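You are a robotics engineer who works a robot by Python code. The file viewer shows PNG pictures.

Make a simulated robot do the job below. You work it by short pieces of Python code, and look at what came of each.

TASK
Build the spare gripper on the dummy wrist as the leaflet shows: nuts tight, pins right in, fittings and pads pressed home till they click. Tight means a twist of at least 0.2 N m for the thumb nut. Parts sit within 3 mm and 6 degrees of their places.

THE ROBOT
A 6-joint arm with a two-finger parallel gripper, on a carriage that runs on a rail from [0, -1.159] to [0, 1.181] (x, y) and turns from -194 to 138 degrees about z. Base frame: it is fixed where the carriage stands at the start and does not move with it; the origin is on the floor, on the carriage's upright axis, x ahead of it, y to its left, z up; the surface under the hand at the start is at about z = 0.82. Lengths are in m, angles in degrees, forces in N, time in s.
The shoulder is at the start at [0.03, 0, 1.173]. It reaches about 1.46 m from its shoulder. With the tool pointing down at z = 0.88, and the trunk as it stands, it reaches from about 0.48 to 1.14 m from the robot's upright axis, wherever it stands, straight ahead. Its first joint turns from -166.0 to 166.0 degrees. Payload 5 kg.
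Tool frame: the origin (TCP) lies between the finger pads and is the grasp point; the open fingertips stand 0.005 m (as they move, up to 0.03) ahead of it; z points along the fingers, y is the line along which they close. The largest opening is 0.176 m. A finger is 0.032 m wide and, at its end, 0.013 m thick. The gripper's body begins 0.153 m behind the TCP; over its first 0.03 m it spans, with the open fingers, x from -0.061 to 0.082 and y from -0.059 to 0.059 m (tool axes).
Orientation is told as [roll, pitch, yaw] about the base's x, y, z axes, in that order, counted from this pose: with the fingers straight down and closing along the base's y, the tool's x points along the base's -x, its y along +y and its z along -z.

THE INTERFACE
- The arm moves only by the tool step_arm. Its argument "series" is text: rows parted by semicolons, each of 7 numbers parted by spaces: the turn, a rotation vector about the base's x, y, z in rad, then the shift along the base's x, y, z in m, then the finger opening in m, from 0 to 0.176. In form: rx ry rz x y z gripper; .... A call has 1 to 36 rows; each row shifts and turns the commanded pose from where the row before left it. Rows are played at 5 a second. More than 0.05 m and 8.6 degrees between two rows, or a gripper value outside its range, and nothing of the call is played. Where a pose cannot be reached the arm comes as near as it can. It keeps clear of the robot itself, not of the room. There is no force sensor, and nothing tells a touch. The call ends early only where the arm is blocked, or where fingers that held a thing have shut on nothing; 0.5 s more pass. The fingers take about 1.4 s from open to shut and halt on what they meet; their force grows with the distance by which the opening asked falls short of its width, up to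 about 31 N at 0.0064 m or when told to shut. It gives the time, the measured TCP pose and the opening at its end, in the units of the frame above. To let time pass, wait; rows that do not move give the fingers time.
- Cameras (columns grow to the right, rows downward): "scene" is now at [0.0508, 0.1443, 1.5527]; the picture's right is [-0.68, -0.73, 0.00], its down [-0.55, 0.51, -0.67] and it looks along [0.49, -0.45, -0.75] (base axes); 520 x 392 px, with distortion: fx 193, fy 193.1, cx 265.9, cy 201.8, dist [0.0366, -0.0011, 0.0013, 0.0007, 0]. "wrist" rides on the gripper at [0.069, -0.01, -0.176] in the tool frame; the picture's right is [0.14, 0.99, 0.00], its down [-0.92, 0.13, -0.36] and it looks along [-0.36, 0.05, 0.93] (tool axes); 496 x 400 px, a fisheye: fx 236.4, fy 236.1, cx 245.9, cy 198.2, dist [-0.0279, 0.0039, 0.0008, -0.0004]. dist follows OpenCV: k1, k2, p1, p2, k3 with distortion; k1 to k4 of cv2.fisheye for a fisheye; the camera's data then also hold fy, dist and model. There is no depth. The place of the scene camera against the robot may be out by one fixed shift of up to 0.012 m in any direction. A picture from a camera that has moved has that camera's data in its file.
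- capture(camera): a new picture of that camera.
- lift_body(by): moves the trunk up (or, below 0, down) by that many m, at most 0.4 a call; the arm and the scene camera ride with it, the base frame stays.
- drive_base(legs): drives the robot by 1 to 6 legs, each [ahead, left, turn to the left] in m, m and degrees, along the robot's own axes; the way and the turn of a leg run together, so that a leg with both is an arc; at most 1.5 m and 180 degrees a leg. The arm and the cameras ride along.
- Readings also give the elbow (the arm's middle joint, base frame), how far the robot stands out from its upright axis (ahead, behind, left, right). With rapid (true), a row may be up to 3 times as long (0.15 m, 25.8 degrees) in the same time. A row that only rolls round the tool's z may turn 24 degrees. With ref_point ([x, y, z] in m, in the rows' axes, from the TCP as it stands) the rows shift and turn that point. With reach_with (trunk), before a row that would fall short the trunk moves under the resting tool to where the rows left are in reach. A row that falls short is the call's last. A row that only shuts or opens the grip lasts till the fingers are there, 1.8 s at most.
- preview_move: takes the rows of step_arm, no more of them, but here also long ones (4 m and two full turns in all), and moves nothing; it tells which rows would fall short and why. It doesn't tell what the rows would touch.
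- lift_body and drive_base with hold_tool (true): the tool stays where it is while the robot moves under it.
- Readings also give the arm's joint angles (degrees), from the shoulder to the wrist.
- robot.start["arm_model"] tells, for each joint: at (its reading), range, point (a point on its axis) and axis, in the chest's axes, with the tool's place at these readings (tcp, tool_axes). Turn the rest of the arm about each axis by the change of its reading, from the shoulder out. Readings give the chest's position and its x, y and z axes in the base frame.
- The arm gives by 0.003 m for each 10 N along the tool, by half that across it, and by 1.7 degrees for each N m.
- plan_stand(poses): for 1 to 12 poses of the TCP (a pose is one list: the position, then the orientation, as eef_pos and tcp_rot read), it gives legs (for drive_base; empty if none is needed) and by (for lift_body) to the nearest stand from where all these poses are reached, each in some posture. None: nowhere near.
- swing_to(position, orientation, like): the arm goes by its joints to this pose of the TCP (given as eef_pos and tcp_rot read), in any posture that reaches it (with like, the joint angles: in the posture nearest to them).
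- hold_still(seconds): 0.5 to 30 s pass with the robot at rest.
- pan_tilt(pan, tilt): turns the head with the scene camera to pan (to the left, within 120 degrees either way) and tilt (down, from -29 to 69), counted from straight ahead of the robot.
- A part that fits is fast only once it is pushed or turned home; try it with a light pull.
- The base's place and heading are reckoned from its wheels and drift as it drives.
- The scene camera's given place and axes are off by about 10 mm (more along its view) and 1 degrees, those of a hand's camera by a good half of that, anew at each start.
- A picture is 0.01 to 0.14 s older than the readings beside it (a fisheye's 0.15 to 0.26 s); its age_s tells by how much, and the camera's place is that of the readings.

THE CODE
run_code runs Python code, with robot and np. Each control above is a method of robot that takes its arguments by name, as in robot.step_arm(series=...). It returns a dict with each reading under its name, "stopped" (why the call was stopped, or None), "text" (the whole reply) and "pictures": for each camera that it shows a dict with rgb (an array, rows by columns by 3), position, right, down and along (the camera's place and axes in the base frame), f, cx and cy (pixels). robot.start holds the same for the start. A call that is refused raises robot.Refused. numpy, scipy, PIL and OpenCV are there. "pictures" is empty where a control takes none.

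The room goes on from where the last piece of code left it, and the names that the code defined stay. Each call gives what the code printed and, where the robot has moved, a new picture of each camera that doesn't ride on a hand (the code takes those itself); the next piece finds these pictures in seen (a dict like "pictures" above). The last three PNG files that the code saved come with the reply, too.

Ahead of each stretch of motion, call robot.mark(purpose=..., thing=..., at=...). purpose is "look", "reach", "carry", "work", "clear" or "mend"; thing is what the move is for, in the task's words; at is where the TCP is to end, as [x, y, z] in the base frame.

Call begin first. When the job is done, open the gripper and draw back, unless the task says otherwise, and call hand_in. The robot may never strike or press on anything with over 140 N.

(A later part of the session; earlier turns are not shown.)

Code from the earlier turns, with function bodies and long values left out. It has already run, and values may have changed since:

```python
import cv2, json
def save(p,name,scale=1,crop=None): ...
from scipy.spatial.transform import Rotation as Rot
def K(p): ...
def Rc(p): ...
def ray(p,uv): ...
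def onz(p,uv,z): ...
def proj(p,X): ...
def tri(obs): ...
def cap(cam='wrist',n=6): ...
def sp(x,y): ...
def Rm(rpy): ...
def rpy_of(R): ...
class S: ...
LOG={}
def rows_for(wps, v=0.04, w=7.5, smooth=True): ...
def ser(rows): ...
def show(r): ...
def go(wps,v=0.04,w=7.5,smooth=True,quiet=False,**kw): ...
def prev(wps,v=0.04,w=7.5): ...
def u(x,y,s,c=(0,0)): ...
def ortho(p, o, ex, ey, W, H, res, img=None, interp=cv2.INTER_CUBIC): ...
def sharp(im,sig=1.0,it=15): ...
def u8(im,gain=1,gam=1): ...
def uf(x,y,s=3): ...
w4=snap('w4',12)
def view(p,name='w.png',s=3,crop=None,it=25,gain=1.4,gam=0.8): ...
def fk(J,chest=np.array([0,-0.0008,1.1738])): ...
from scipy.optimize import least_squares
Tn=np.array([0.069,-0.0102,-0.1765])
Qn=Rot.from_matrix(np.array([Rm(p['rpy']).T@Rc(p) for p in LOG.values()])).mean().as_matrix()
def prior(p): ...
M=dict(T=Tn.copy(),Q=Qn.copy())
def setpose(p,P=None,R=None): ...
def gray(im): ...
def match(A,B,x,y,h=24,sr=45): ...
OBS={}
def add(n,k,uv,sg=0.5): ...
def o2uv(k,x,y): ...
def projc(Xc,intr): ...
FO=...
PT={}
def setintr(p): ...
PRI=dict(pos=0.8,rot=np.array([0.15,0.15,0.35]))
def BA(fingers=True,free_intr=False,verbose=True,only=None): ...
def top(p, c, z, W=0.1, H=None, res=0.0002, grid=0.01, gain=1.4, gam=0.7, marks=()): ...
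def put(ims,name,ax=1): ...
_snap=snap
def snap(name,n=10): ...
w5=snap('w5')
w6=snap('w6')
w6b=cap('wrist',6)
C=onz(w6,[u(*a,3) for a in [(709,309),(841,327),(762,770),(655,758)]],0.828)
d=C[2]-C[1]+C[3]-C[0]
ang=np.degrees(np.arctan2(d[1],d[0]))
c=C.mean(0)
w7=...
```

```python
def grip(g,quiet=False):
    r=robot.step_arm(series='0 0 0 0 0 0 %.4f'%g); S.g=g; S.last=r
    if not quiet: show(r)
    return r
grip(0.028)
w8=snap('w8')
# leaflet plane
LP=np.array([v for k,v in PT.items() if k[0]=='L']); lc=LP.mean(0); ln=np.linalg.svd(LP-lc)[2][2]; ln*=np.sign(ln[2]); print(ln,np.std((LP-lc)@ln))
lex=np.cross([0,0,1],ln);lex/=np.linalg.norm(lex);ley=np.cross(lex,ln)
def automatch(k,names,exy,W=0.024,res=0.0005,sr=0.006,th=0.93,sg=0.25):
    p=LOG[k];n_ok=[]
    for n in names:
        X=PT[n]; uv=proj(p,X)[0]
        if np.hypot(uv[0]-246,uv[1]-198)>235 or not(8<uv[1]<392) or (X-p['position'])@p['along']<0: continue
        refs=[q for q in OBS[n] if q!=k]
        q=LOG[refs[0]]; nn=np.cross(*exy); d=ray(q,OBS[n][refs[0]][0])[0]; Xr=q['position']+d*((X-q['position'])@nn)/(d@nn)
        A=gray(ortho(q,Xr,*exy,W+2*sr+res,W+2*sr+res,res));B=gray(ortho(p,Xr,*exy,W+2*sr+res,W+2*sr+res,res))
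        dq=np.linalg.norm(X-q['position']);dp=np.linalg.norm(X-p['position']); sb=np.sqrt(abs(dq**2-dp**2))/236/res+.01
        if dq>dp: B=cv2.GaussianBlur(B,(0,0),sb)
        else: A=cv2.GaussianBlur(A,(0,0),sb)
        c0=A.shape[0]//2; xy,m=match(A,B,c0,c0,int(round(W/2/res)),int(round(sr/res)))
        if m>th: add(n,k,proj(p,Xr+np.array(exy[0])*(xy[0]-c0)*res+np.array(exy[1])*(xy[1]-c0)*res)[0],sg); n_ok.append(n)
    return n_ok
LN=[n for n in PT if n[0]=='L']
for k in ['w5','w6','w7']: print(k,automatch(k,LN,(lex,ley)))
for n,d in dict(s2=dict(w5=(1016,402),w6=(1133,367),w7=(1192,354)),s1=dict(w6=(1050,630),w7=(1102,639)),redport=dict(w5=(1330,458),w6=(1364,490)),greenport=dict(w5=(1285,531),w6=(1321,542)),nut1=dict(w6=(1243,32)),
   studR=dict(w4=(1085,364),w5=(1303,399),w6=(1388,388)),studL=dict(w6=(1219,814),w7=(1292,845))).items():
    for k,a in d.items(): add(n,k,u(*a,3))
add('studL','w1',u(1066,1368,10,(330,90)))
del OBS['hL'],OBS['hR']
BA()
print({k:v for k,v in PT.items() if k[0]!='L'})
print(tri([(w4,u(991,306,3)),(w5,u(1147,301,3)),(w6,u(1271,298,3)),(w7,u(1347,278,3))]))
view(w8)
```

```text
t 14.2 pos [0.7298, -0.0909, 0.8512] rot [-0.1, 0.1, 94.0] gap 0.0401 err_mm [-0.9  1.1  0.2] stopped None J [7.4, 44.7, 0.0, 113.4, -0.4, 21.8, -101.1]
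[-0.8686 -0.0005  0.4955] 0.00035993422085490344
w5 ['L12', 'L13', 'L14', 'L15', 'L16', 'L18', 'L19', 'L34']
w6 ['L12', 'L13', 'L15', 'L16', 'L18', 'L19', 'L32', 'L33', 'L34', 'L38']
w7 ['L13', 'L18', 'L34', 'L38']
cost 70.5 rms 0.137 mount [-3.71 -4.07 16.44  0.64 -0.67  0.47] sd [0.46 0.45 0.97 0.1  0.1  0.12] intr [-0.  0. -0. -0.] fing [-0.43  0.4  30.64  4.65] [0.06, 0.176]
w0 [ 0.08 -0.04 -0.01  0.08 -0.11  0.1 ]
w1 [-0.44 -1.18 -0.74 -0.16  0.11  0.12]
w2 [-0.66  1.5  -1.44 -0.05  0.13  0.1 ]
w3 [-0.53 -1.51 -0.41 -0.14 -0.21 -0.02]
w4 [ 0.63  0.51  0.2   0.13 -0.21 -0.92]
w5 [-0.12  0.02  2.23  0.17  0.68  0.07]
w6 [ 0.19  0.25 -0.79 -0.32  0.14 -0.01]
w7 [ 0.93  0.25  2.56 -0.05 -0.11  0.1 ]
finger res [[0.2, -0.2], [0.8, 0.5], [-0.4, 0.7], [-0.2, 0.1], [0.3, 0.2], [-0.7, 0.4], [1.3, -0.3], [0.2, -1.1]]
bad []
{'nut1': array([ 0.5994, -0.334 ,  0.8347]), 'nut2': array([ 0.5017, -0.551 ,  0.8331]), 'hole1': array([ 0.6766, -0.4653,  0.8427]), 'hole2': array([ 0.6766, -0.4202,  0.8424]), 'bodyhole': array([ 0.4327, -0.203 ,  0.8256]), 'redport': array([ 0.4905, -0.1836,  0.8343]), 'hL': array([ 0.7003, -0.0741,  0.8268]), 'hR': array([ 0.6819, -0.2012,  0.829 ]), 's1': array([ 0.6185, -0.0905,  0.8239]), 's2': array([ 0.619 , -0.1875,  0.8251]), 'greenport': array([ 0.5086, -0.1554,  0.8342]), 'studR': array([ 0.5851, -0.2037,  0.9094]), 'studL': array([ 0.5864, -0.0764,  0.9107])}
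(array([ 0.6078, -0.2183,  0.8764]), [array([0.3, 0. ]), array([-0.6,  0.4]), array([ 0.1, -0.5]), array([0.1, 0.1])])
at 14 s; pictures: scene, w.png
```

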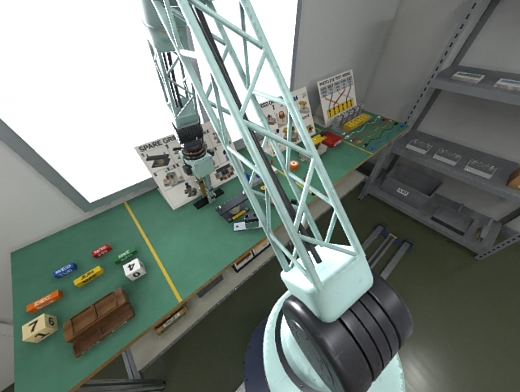

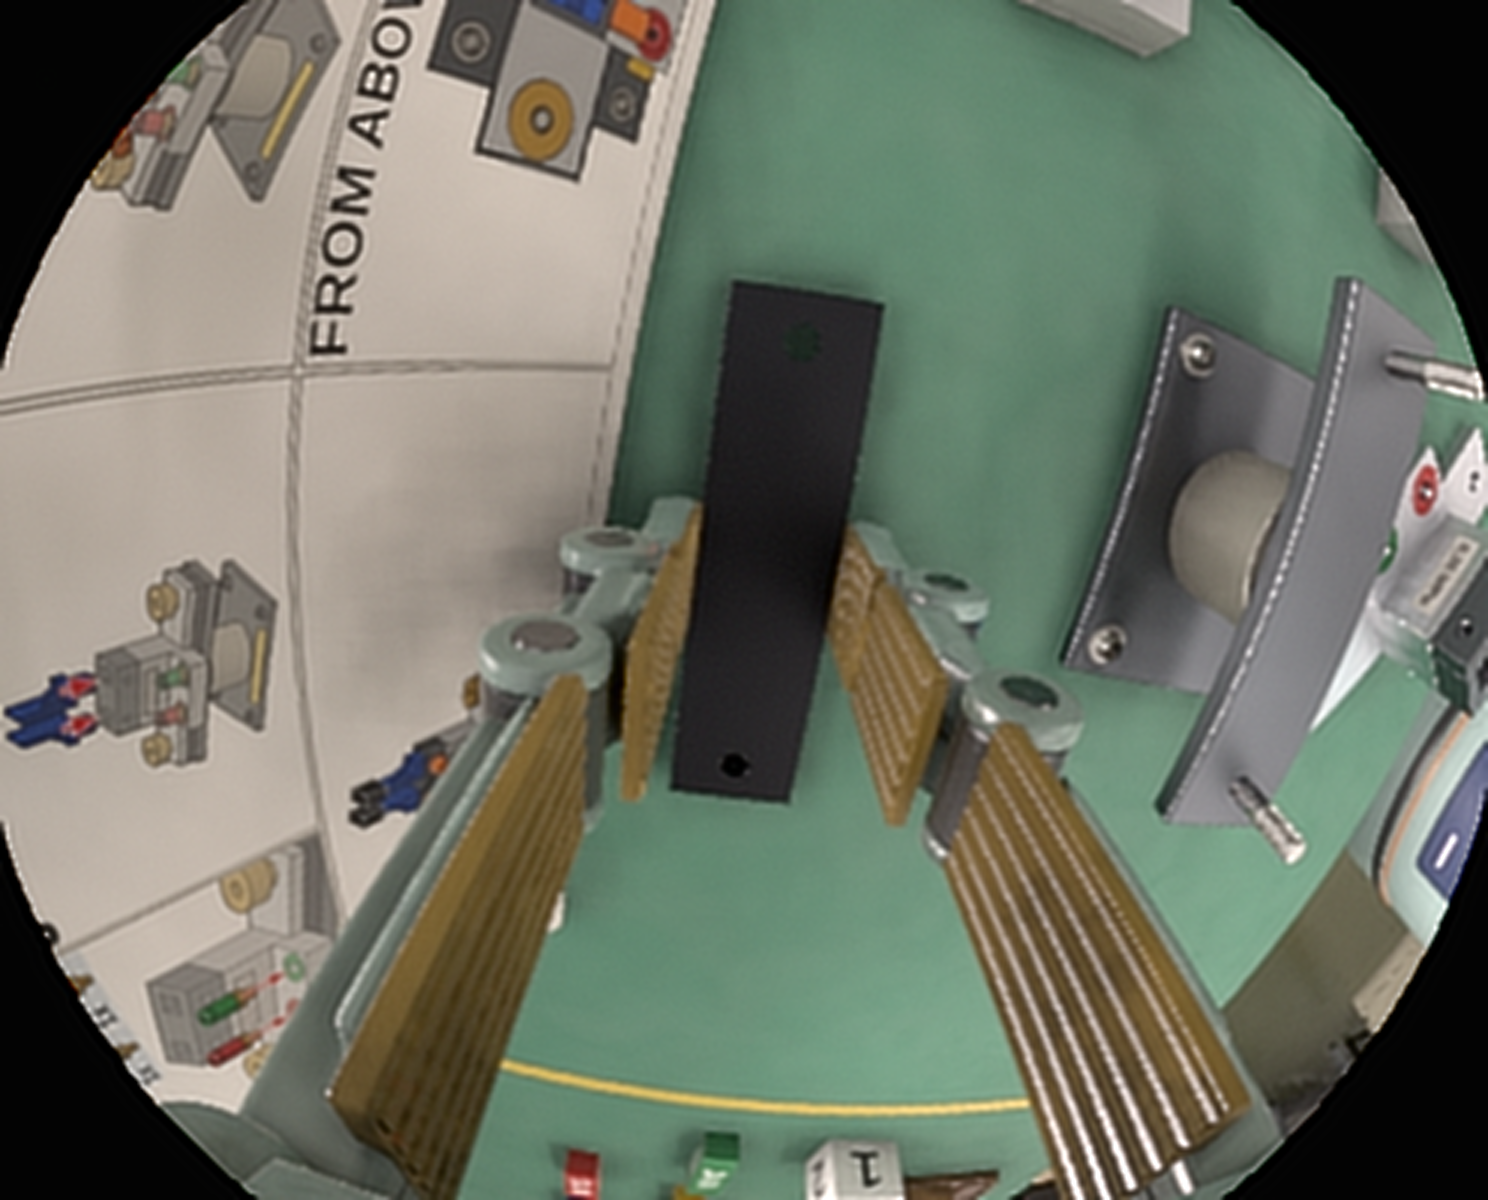

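```python
def go(wps,v=0.04,w=7.5,smooth=True,quiet=False,settle=2,**kw):
    rows,end=rows_for(wps,v,w,smooth)
    rows+= [[0]*6+[end[2]]]*settle
    assert len(rows)<=36,len(rows)
    r=robot.step_arm(series=ser(rows),**kw)
    S.pos,S.R,S.g=end; S.last=r
    if not quiet: show(r)
    if r['stopped']: print(r['text'])
    return r
for k in ['w1','w2','w3','w4','w5','w6','w7']: LOG[k]['loose']=4
robot.mark(purpose='carry',thing='black plate',at=[0.5857,-0.140,0.908])
r=go([([0.728,-0.094,0.885],None,None),([0.69,-0.115,0.94],[0,0,92],None),([0.618,-0.140,0.95],[0,0,89.6],None)],v=0.03)
w9=snap('w9'); view(w9); print(w9['P3'])
```

```text
t 16.3 pos [0.6193, -0.1381, 0.9497] rot [0.0, 0.0, 89.8] gap 0.0401 err_mm [ 1.3  1.9 -0.3] stopped None J [13.3, 32.0, 0.0, 125.4, 0.2, 22.6, -103.2]
[[ 0.6193 -0.1381  0.9497]
 [ 0.6175 -0.1387  0.9508]
 [ 0.6186 -0.1396  0.9509]]
at 16 s; pictures: scene, w.png
```

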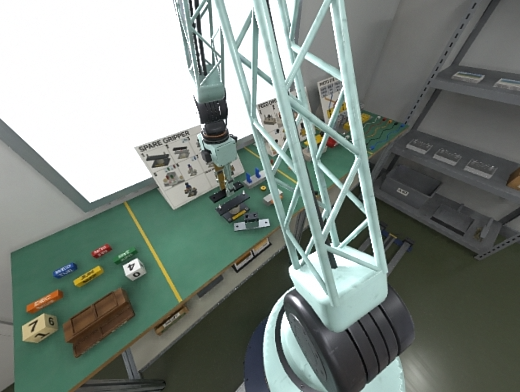

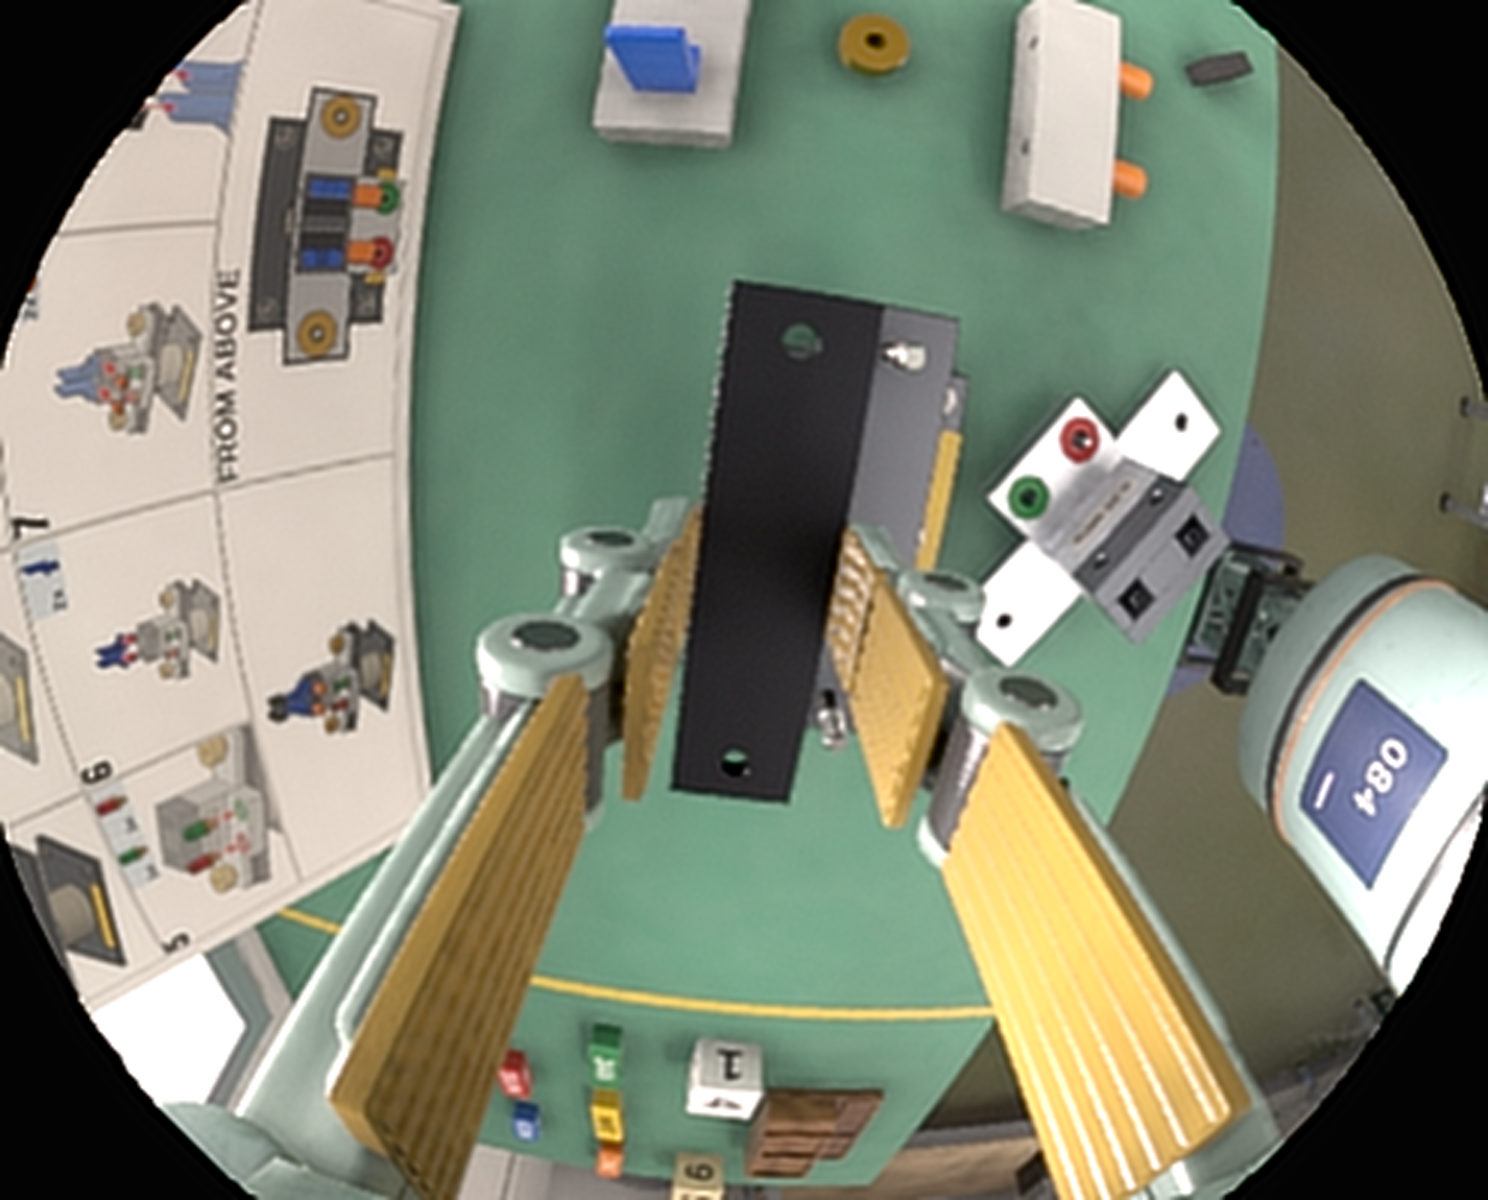

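```python
def BA(fingers=True,free_intr=False,verbose=True,last=12):
    names=[n for n in OBS if len(OBS[n])>1]; views=[k for k in LOG if any(k in OBS[n] for n in names)]
    for k in views: prior(LOG[k])
    X0=np.array([tri([(LOG[k],v[0]) for k,v in OBS[n].items()])[0] for n in names])
    pi=np.array([i for i,n in enumerate(names) for k in OBS[n]]);vi=np.array([views.index(k) for n in names for k in OBS[n]])
    uv=np.array([v[0] for n in names for v in OBS[n].values()]);sg=np.array([v[1] for n in names for v in OBS[n].values()])
    P0=np.array([LOG[k]['P0'] for k in views]);Rr=np.array([LOG[k]['R0'] for k in views]);nv=len(views)
    ls=np.array([LOG[k].get('loose',1) for k in views])[:,None]
    gaps=sorted({f[0] for f in FO}); ng=len(gaps); b=12+ng
    def un(x):
        T=Tn+x[:3]*1e-3;Q=Rot.from_rotvec(np.radians(x[3:6])).as_matrix()@Qn
        d=x[b:b+6*nv].reshape(nv,6)
        return T,Q,x[6:10]*[.01,1,1,.01],P0+d[:,:3]*1e-3,Rot.from_rotvec(np.radians(d[:,3:])).as_matrix()@Rr,X0+x[b+6*nv:].reshape(-1,3)*1e-3,d
    def res(x,parts=False):
        T,Q,intr,P,R,X,d=un(x)
        Xt=np.einsum('nij,ni->nj',R[vi],X[pi]-P[vi]); e=projc((Xt-T)@Q,intr)-uv
        F=np.array([[f[1]*(0.016+x[10]*1e-3),f[2]*(f[0]/2+x[11]*1e-3),x[12+gaps.index(f[0])]*1e-3] for f in FO]); ef=projc((F-T)@Q,intr)-np.array([f[3] for f in FO])
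        if parts: return e,ef
        return np.r_[(e/sg[:,None]).ravel(),ef.ravel()/0.6*(1 if fingers else 1e-2),(d[:,:3]/PRI['pos']/ls).ravel(),(d[:,3:]/PRI['rot']/ls).ravel(),x[:3]/[6,6,12],x[3:6]/1,x[6:10]/(np.array([1,2,2,1]) if free_intr else 1e-3),x[10]/1.5,x[11]/0.7,(x[12+ng-1]-5)/(0.7 if fingers else 1e3)]
    s=least_squares(res,np.zeros(b+6*nv+3*len(names)),loss='soft_l1',f_scale=2)
    T,Q,intr,P,R,X,d=un(s.x); e,ef=res(s.x,True)
    sd=np.sqrt(np.diag(np.linalg.pinv(s.jac.T@s.jac)))
    if verbose:
        print('cost',round(s.cost,1),'rms',np.sqrt((e**2).mean()).round(3),'mount',s.x[:6].round(2),'sd',sd[:6].round(2),'intr',s.x[6:10].round(2),'fing',s.x[10:b].round(2),gaps)
        for k,dd in list(zip(views,d))[-last:]: print(k,dd.round(2))
        print('finger res',ef.round(1).tolist())
        print('bad',[(names[pi[i]],views[vi[i]],e[i].round(1)) for i in range(len(e)) if np.abs(e[i]).max()>1])
    M['T']=T;M['Q']=Q;M['intr']=intr
    for k,p in LOG.items():
        setintr(p)
        if k in views: setpose(p,P[views.index(k)],R[views.index(k)])
        else: setpose(p)
    PT.update(zip(names,X))
PRI=dict(pos=0.45,rot=np.array([0.08,0.08,0.12]))
for k in ['w8','w9']: print(k,automatch(k,LN,(lex,ley)))
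def addv(k,s=3,c=(0,0),sg=0.5,**d):
    for n,a in d.items(): add(n,k,u(*a,s,c),sg)
addv('w8',s2=(1197,355),s1=(1107,645),studL=(1298,853))
addv('w9',nut1=(875,40),redport=(1080,440),greenport=(1028,497),bodyhole=(1181,422))
BA()
print({k:v for k,v in PT.items() if k[0]!='L'})
put([np.vstack([top(p,PT[n],0.91,0.03,0.03,0.0001,grid=0.005,gain=1.0,gam=0.8,marks=[(*PT[n][:2],0.004)]) for n in ('studR','studL')]) for p in (w4,w5,w6,w8,w9)],'a.png')
put([top(w9,(0.605,-0.14),0.9265,0.18,0.08,0.000125,gam=0.55,gain=1.1)],'b.png')
```

```text
w8 ['L13', 'L18', 'L38']
w9 ['L4', 'L11', 'L12', 'L13', 'L14', 'L15', 'L16', 'L17', 'L18', 'L19', 'L27', 'L32', 'L33', 'L34', 'L38', 'L39', 'L40']
cost 60.8 rms 0.133 mount [-3.83 -3.92 17.1   0.64 -0.69  0.42] sd [0.51 0.4  1.1  0.09 0.09 0.1 ] intr [-0. -0. -0. -0.] fing [-0.48  0.22 30.61  4.83] [0.06, 0.176]
w0 [ 0.    0.22  0.08  0.07 -0.03  0.08]
w1 [-0.73 -0.78 -0.11 -0.22  0.28  0.08]
w2 [-1.28  1.87 -1.76 -0.13  0.34  0.03]
w3 [-1.28 -1.54 -1.08 -0.22 -0.13 -0.06]
w4 [ 0.56  0.71  0.28  0.05  0.05 -0.94]
w5 [-0.69  0.1   2.77  0.18  1.08  0.1 ]
w6 [-0.32  0.36 -0.8  -0.43  0.45 -0.02]
w7 [ 0.28  0.31  2.56 -0.1   0.1   0.06]
w8 [ 0.18  0.2  -0.75 -0.05  0.02  0.07]
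w9 [ 0.02 -0.55  0.48  0.08 -0.22 -0.08]
finger res [[-0.0, -0.3], [0.5, 0.4], [-0.6, 0.8], [-0.4, 0.2], [0.2, 0.2], [-0.8, 0.4], [1.0, -0.2], [-0.1, -1.0]]
bad []
{'nut1': array([ 0.5986, -0.3339,  0.8349]), 'nut2': array([ 0.5011, -0.5506,  0.8334]), 'hole1': array([ 0.6759, -0.4648,  0.8426]), 'hole2': array([ 0.6758, -0.4198,  0.8422]), 'bodyhole': array([ 0.4319, -0.2029,  0.8264]), 'redport': array([ 0.4893, -0.1836,  0.8351]), 'hL': array([ 0.7003, -0.0741,  0.8268]), 'hR': array([ 0.6819, -0.2012,  0.829 ]), 's1': array([ 0.6181, -0.0907,  0.8247]), 's2': array([ 0.6183, -0.1872,  0.8251]), 'greenport': array([ 0.5075, -0.1553,  0.8349]), 'studR': array([ 0.5848, -0.2035,  0.9099]), 'studL': array([ 0.5858, -0.0762,  0.9108])}
at 16 s; pictures: a.png, b.png
```

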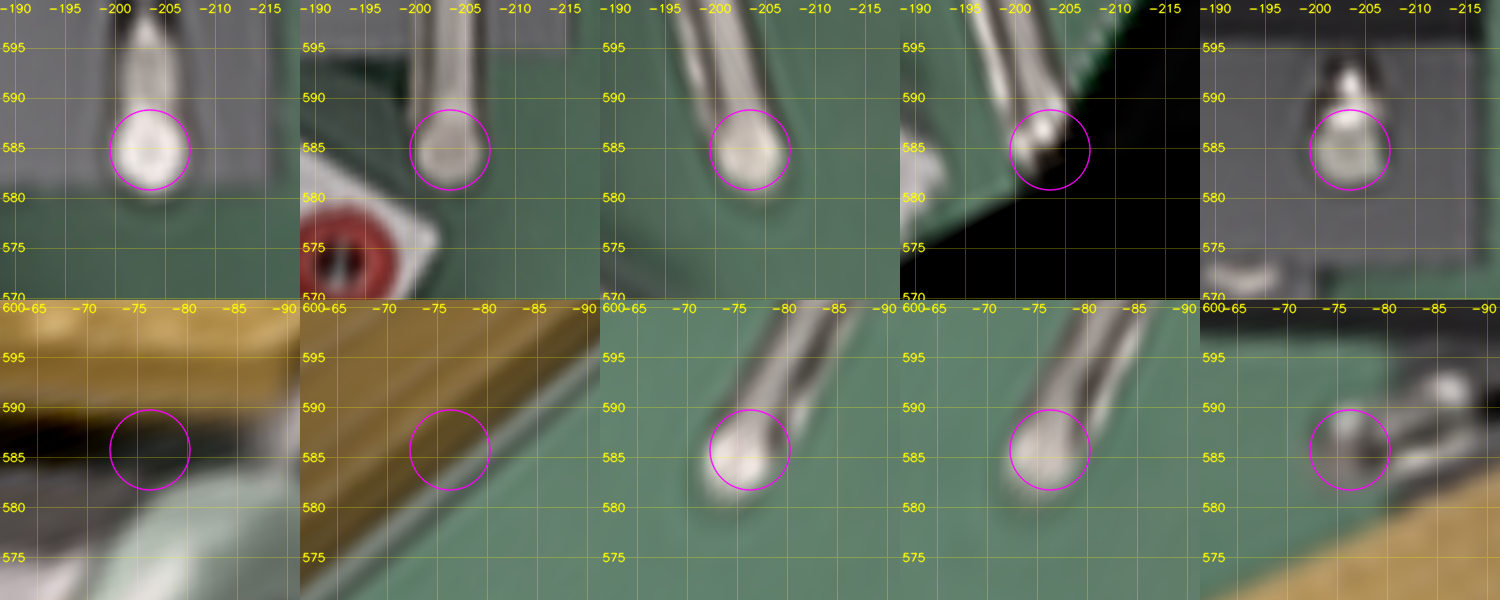

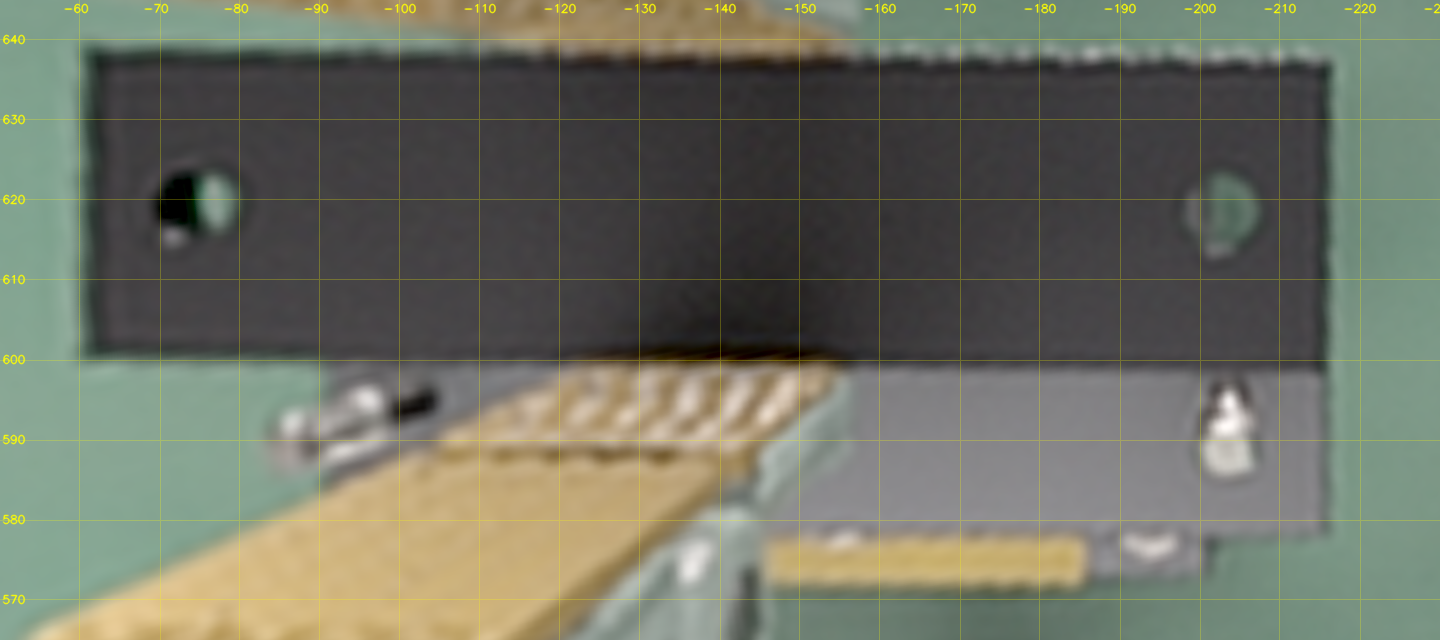

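```python
r=go([([0.5843,-0.1409,0.945],[0,0,89.7],None)],v=0.02)
def locate(k,extra=None,verbose=True):
    p=LOG[k]; prior(p)
    ns=[n for n in OBS if k in OBS[n] and n in PT]
    X=np.array([PT[n] for n in ns]);uv=np.array([OBS[n][k][0] for n in ns]);sg=np.array([OBS[n][k][1] for n in ns])
    def res(d,parts=False):
        P=p['P0']+d[:3]*1e-3;R=Rot.from_rotvec(np.radians(d[3:])).as_matrix()@p['R0']
        e=projc(((X-P)@R-M['T'])@M['Q'],M['intr'])-uv
        if parts: return P,R,e
        return np.r_[(e/sg[:,None]).ravel(),d[:3]/PRI['pos'],d[3:]/PRI['rot']]
    s=least_squares(res,np.zeros(6),loss='soft_l1',f_scale=2);P,R,e=res(s.x,True);setpose(p,P,R)
    if verbose: print(k,len(ns),'pts d',s.x.round(2),'rms',np.sqrt((e**2).mean()).round(2),'P',P,'P-cmd',((P-p['cmd'])*1000).round(1),'rpy',rpy_of(R).round(2))
w10=snap('w10'); automatch('w10',LN,(lex,ley)); locate('w10')
put([top(w10,(0.585,-0.14),0.9215,0.18,0.06,0.000125,gam=0.55,gain=1.1,marks=[(0.5848,-0.2035,0.004),(0.5856,-0.0756,0.004)])],'b.png')
put([top(w10,PT['studR'],0.9215,0.03,0.03,0.00005,grid=0.005,gam=0.55,gain=1.0)],'a.png')
```

```text
t 17.3 pos [0.5864, -0.1414, 0.945] rot [-0.1, -0.1, 89.6] gap 0.0401 err_mm [ 2.1 -0.5  0. ] stopped None J [14.2, 31.1, 0.0, 129.5, 0.3, 19.4, -104.1]
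w10 14 pts d [-1.06  0.09  1.46 -0.02 -0.11  0.13] rms 0.09 P [ 0.5842 -0.1406  0.9465] P-cmd [-0.1  0.3  1.5] rpy [-0.16 -0.1  89.73]
at 17 s; pictures: scene, b.png, a.png
```

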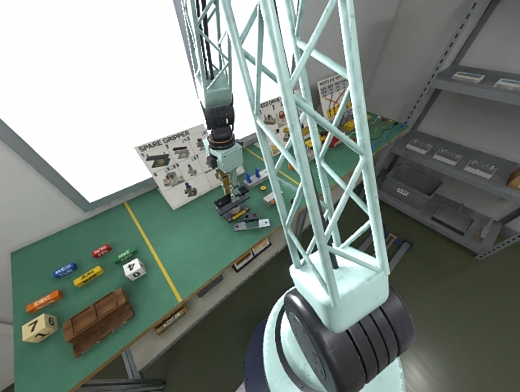

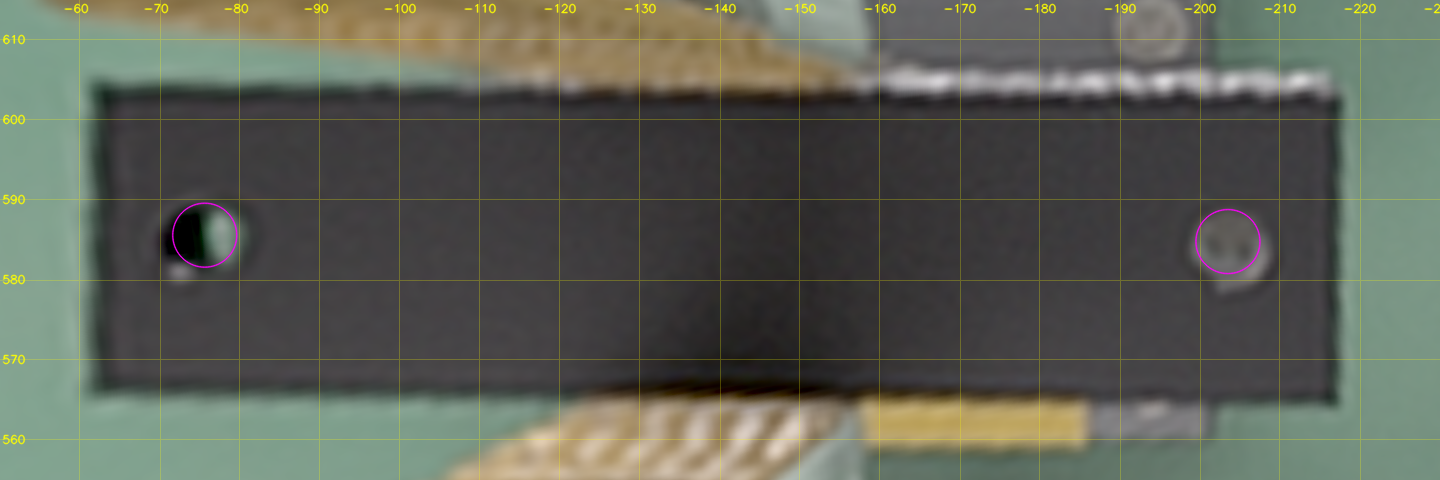

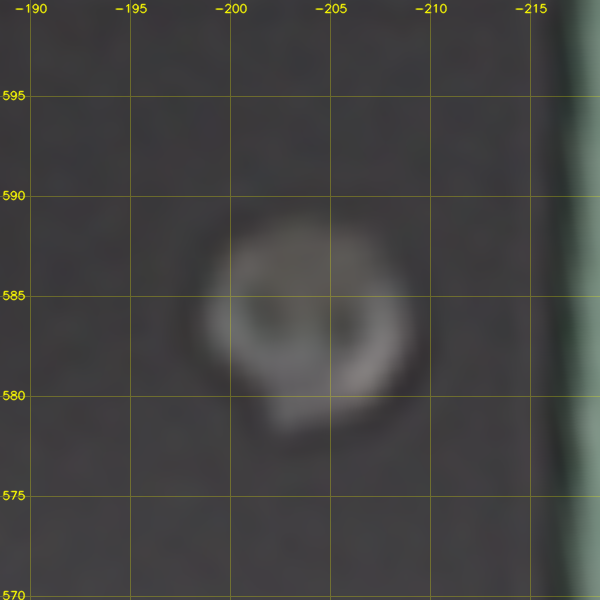

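```python
r=go([([0.5851,-0.1407,0.942],[0,0,89.75],None),([0.5851,-0.1407,0.931],None,None)],v=0.004)
w11=snap('w11'); automatch('w11',LN,(lex,ley)); locate('w11')
view(w11,crop=(140,70,400,300),s=5)
```

```text
t 18.7 pos [0.5863, -0.1396, 0.9312] rot [-0.2, -0.1, 89.6] gap 0.0401 err_mm [1.2 1.1 0.2] stopped None J [14.2, 32.4, 0.0, 129.9, 0.3, 17.7, -104.1]
w11 12 pts d [-0.89 -0.29 -0.76 -0.07  0.12  0.05] rms 0.08 P [ 0.5847 -0.1401  0.9302] P-cmd [-0.4  0.6 -0.8] rpy [-0.01 -0.03 89.67]
at 19 s; pictures: scene, w.png
```

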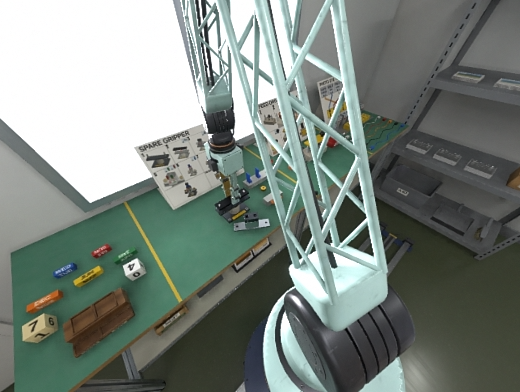

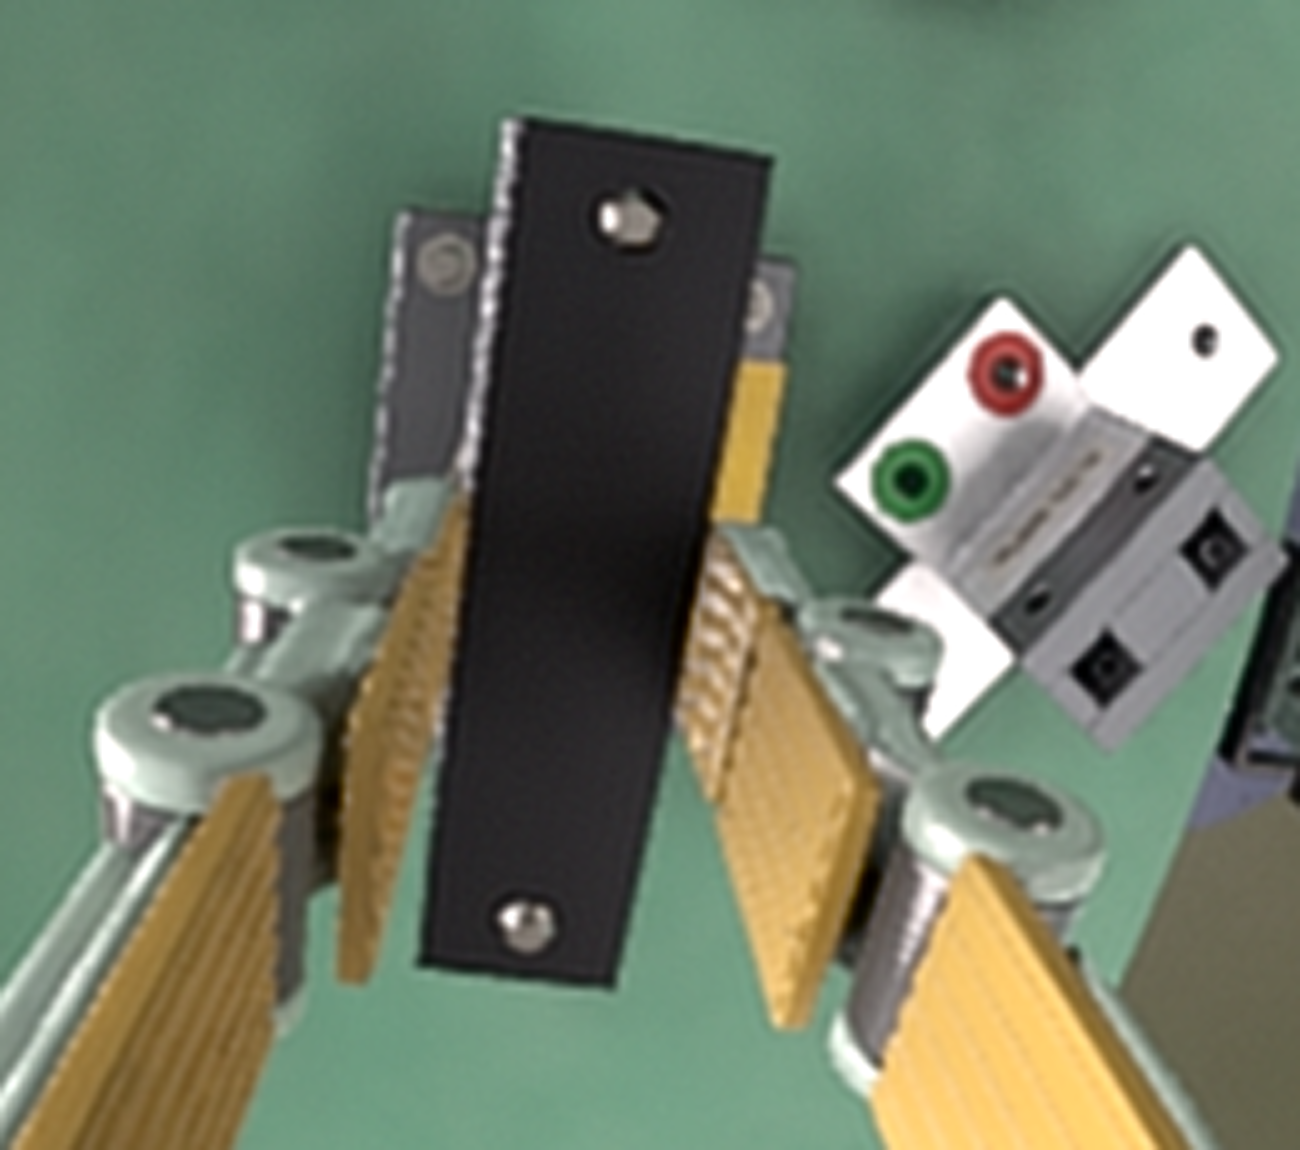

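```python
r=go([([0.5851,-0.1407,0.907],None,None)],v=0.008)
w12=snap('w12'); automatch('w12',LN,(lex,ley)); locate('w12')
c11=(140,70)
addv('w11',5,c11,redport=(1005,374),greenport=(910,480),bc1=(1190,240),bc2=(1282,357),pc1=(1000,292),pc2=(832,485),t1=(1205,460),t2=(1290,560),t3=(1110,752),t4=(1020,662))
addv('w4',10,(280,90),bc1=(1372,318),bc2=(1502,505),pc1=(1125,408),pc2=(873,728),bc3=(917,1252),bc4=(762,1102),t1=(1472,675),t2=(1580,850),t3=(1335,1155),t4=(1222,1015))
addv('w1',10,(330,90),bc2=(526,82),pc1=(475,598),pc2=(655,835),bc4=(852,865),t2=(885,345),t3=(1052,622),t4=(950,762))
addv('w9',3,bc1=(1175,368),bc2=(1222,432),pc1=(1080,395),pc2=(986,498))
BA(last=6)
print({k:v for k,v in PT.items() if k[0]!='L'})
view(w12)
```

```text
t 20.0 pos [0.5856, -0.1398, 0.9098] rot [-0.2, 0.1, 89.7] gap 0.0401 err_mm [0.5 0.9 2.8] stopped None J [14.1, 34.3, 0.0, 130.3, -0.4, 15.2, -103.4]
w12 9 pts d [-0.52 -0.12 -0.4  -0.19  0.06  0.21] rms 0.14 P [ 0.5851 -0.1408  0.9092] P-cmd [ 0.  -0.1  2.2] rpy [-0.13  0.31 89.89]
cost 86.9 rms 0.153 mount [-4.07 -4.06 17.31  0.58 -0.65  0.41] sd [0.48 0.37 1.08 0.08 0.08 0.1 ] intr [-0. -0. -0. -0.] fing [-0.51  0.14 30.51  4.85] [0.06, 0.176]
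w7 [ 0.64  0.25  2.72 -0.03  0.09  0.01]
w8 [ 0.51  0.12 -0.59 -0.03  0.02  0.01]
w9 [ 0.46 -0.5   0.25  0.16 -0.32 -0.15]
w10 [-0.53  0.22  1.61  0.03 -0.13  0.05]
w11 [-0.39 -0.22 -0.47 -0.02  0.13 -0.01]
w12 [-0.06 -0.02 -0.23 -0.12  0.03  0.15]
finger res [[-0.1, -0.3], [0.4, 0.3], [-0.6, 0.8], [-0.4, 0.1], [0.2, 0.2], [-0.8, 0.5], [0.9, -0.2], [-0.2, -1.0]]
bad [('t2', 'w4', array([-0.2, -1.1])), ('t2', 'w1', array([ 1.2, -0.3]))]
{'nut1': array([ 0.5989, -0.3335,  0.8347]), 'nut2': array([ 0.5011, -0.5502,  0.8328]), 'hole1': array([ 0.676 , -0.4645,  0.8421]), 'hole2': array([ 0.676 , -0.4195,  0.8418]), 'bodyhole': array([ 0.4324, -0.2024,  0.8262]), 'redport': array([ 0.49  , -0.1833,  0.8351]), 'hL': array([ 0.7003, -0.0741,  0.8268]), 'hR': array([ 0.6819, -0.2012,  0.829 ]), 's1': array([ 0.6186, -0.0907,  0.825 ]), 's2': array([ 0.6187, -0.187 ,  0.8254]), 'greenport': array([ 0.5082, -0.1549,  0.835 ]), 'studR': array([ 0.5853, -0.2033,  0.9098]), 'studL': array([ 0.5863, -0.0762,  0.911 ]), 'bc1': array([ 0.4424, -0.2261,  0.8264]), 'bc2': array([ 0.4072, -0.204 ,  0.8272]), 'pc1': array([ 0.4951, -0.2018,  0.8362]), 'pc2': array([ 0.5267, -0.1508,  0.8348]), 't1': array([ 0.4642, -0.1803,  0.8862]), 't2': array([ 0.4357, -0.1634,  0.8871]), 't3': array([ 0.4683, -0.116 ,  0.8884]), 't4': array([ 0.4956, -0.1328,  0.8879]), 'bc4': array([ 0.525 , -0.0916,  0.8241])}
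at 20 s; pictures: scene, w.png
```

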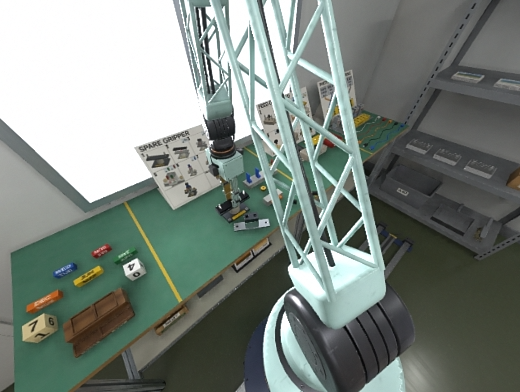

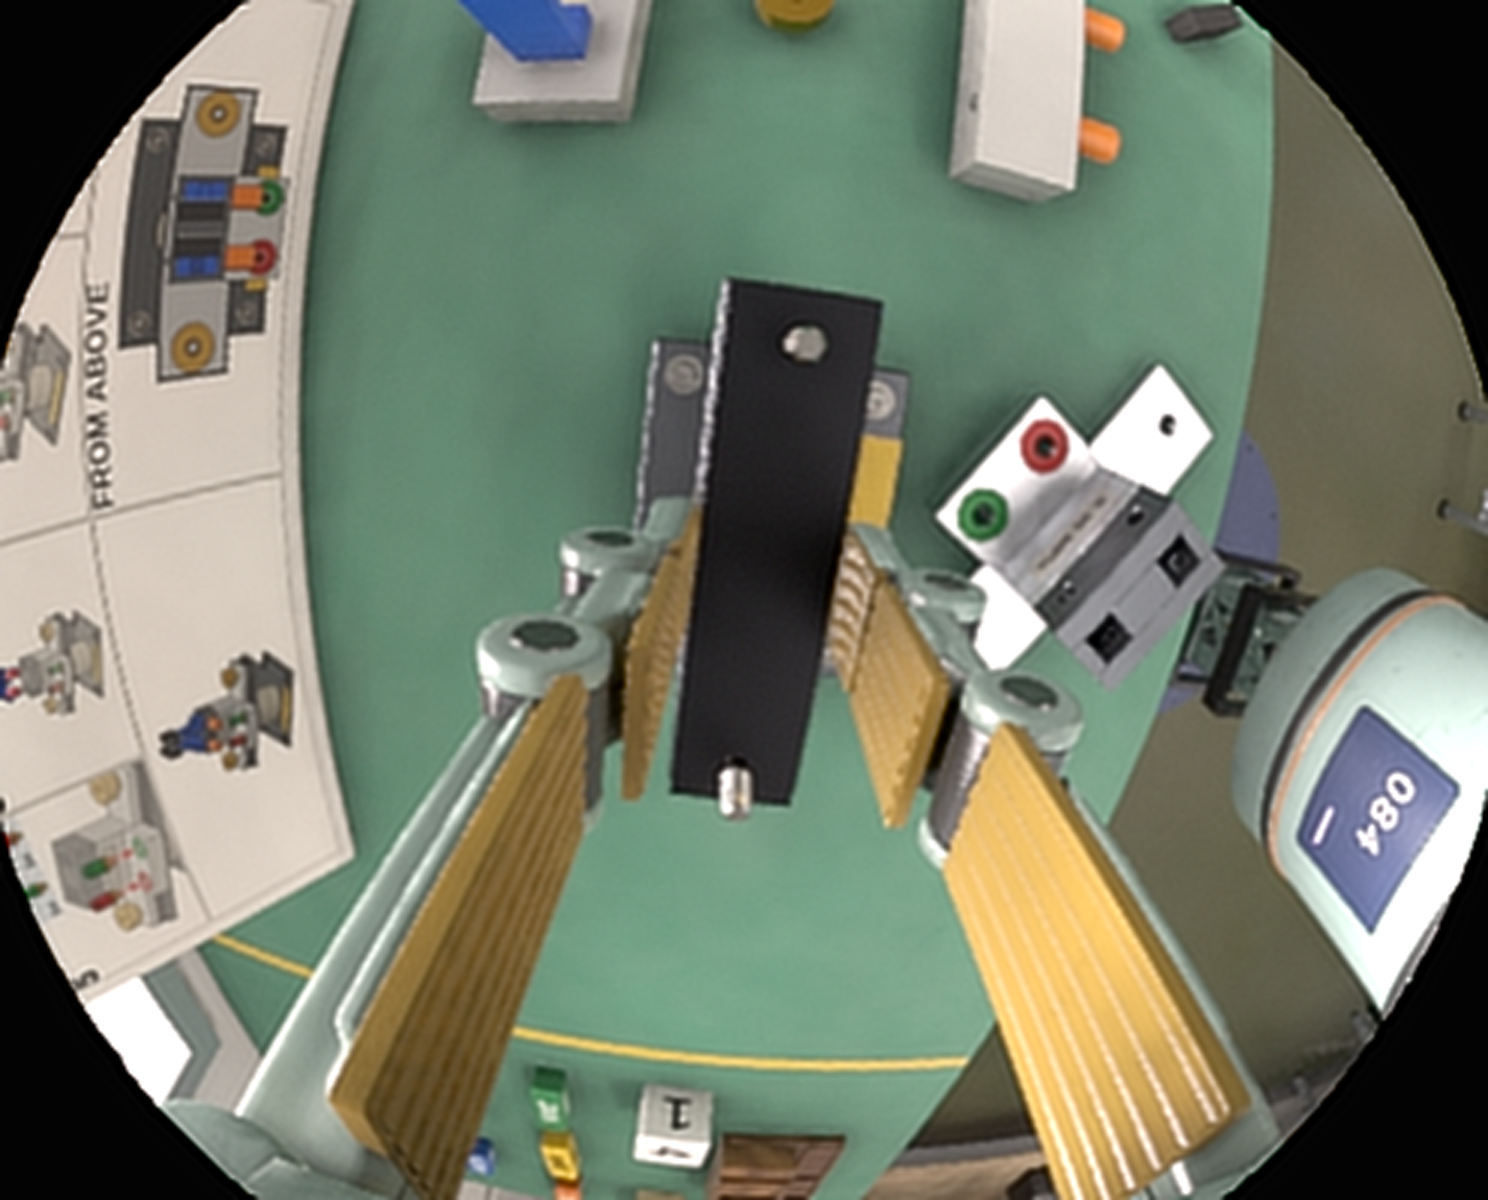

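```python
W=[([0.5851,-0.1407,0.909],None,0.056),([0.58,-0.141,0.955],[0,0,92],0.07),([0.466,-0.148,0.945],[0,0,147.3],0.08)]
prev(W+[([0.466,-0.148,0.893],None,None)])
robot.mark(purpose='clear',thing='black plate',at=[0.58,-0.141,0.955])
go(W[:1],settle=1)
go(W[1:2],v=0.025,settle=0)
robot.mark(purpose='reach',thing='gripper body',at=[0.466,-0.148,0.895])
r=go(W[2:],v=0.03)
w13=snap('w13'); print(automatch('w13',LN,(lex,ley))); view(w13); print(w13['P3'])
```

```text
every row is in reach
t 20.5 pos [0.5854, -0.1389, 0.9086] rot [-0.1, 0.1, 89.7] gap 0.0565 err_mm [ 0.3  1.8 -0.4] stopped None J [14.1, 34.4, 0.0, 130.3, -0.3, 15.1, -103.5]
t 21.4 pos [0.5815, -0.1414, 0.955] rot [-0.2, -0.1, 92.2] gap 0.0705 err_mm [ 1.5 -0.4  0. ] stopped None J [14.4, 29.8, 0.0, 130.0, 0.4, 20.0, -106.9]
t 23.7 pos [0.466, -0.1449, 0.9455] rot [-0.3, -0.1, 147.5] gap 0.0795 err_mm [0.  3.1 0.5] stopped None J [18.8, 26.7, 0.0, 143.0, 1.9, 10.2, -168.2]
[]
[[ 0.466  -0.1449  0.9455]
 [ 0.4668 -0.1474  0.9457]
 [ 0.4672 -0.1476  0.9462]]
at 24 s; pictures: scene, w.png
```

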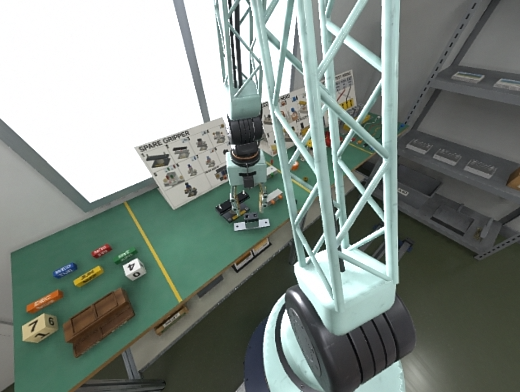

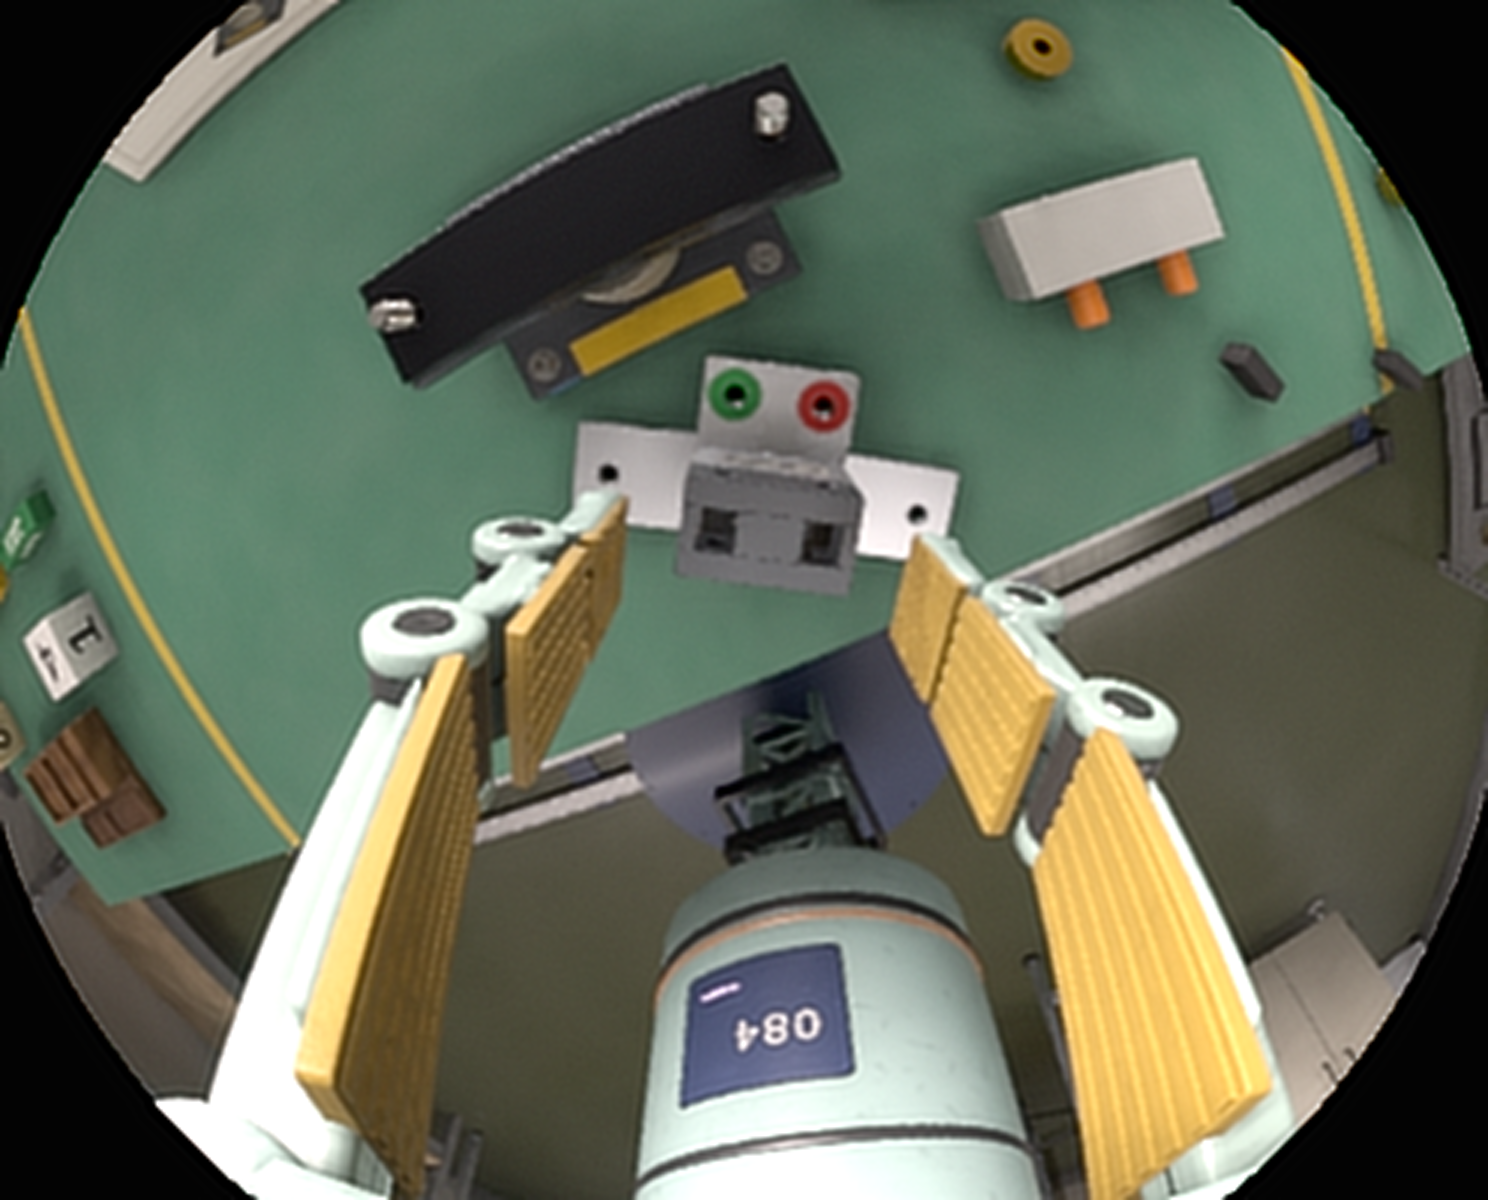

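```python
view(w13,'a.png',10,(180,105,330,210),gain=1.2)
view(w13,'b.png',10,(150,55,280,145),gain=1.6)
view(w13,'c.png',9,(315,0,485,145),gain=1.6)
```

```text
at 24 s; pictures: a.png, b.png, c.png
```

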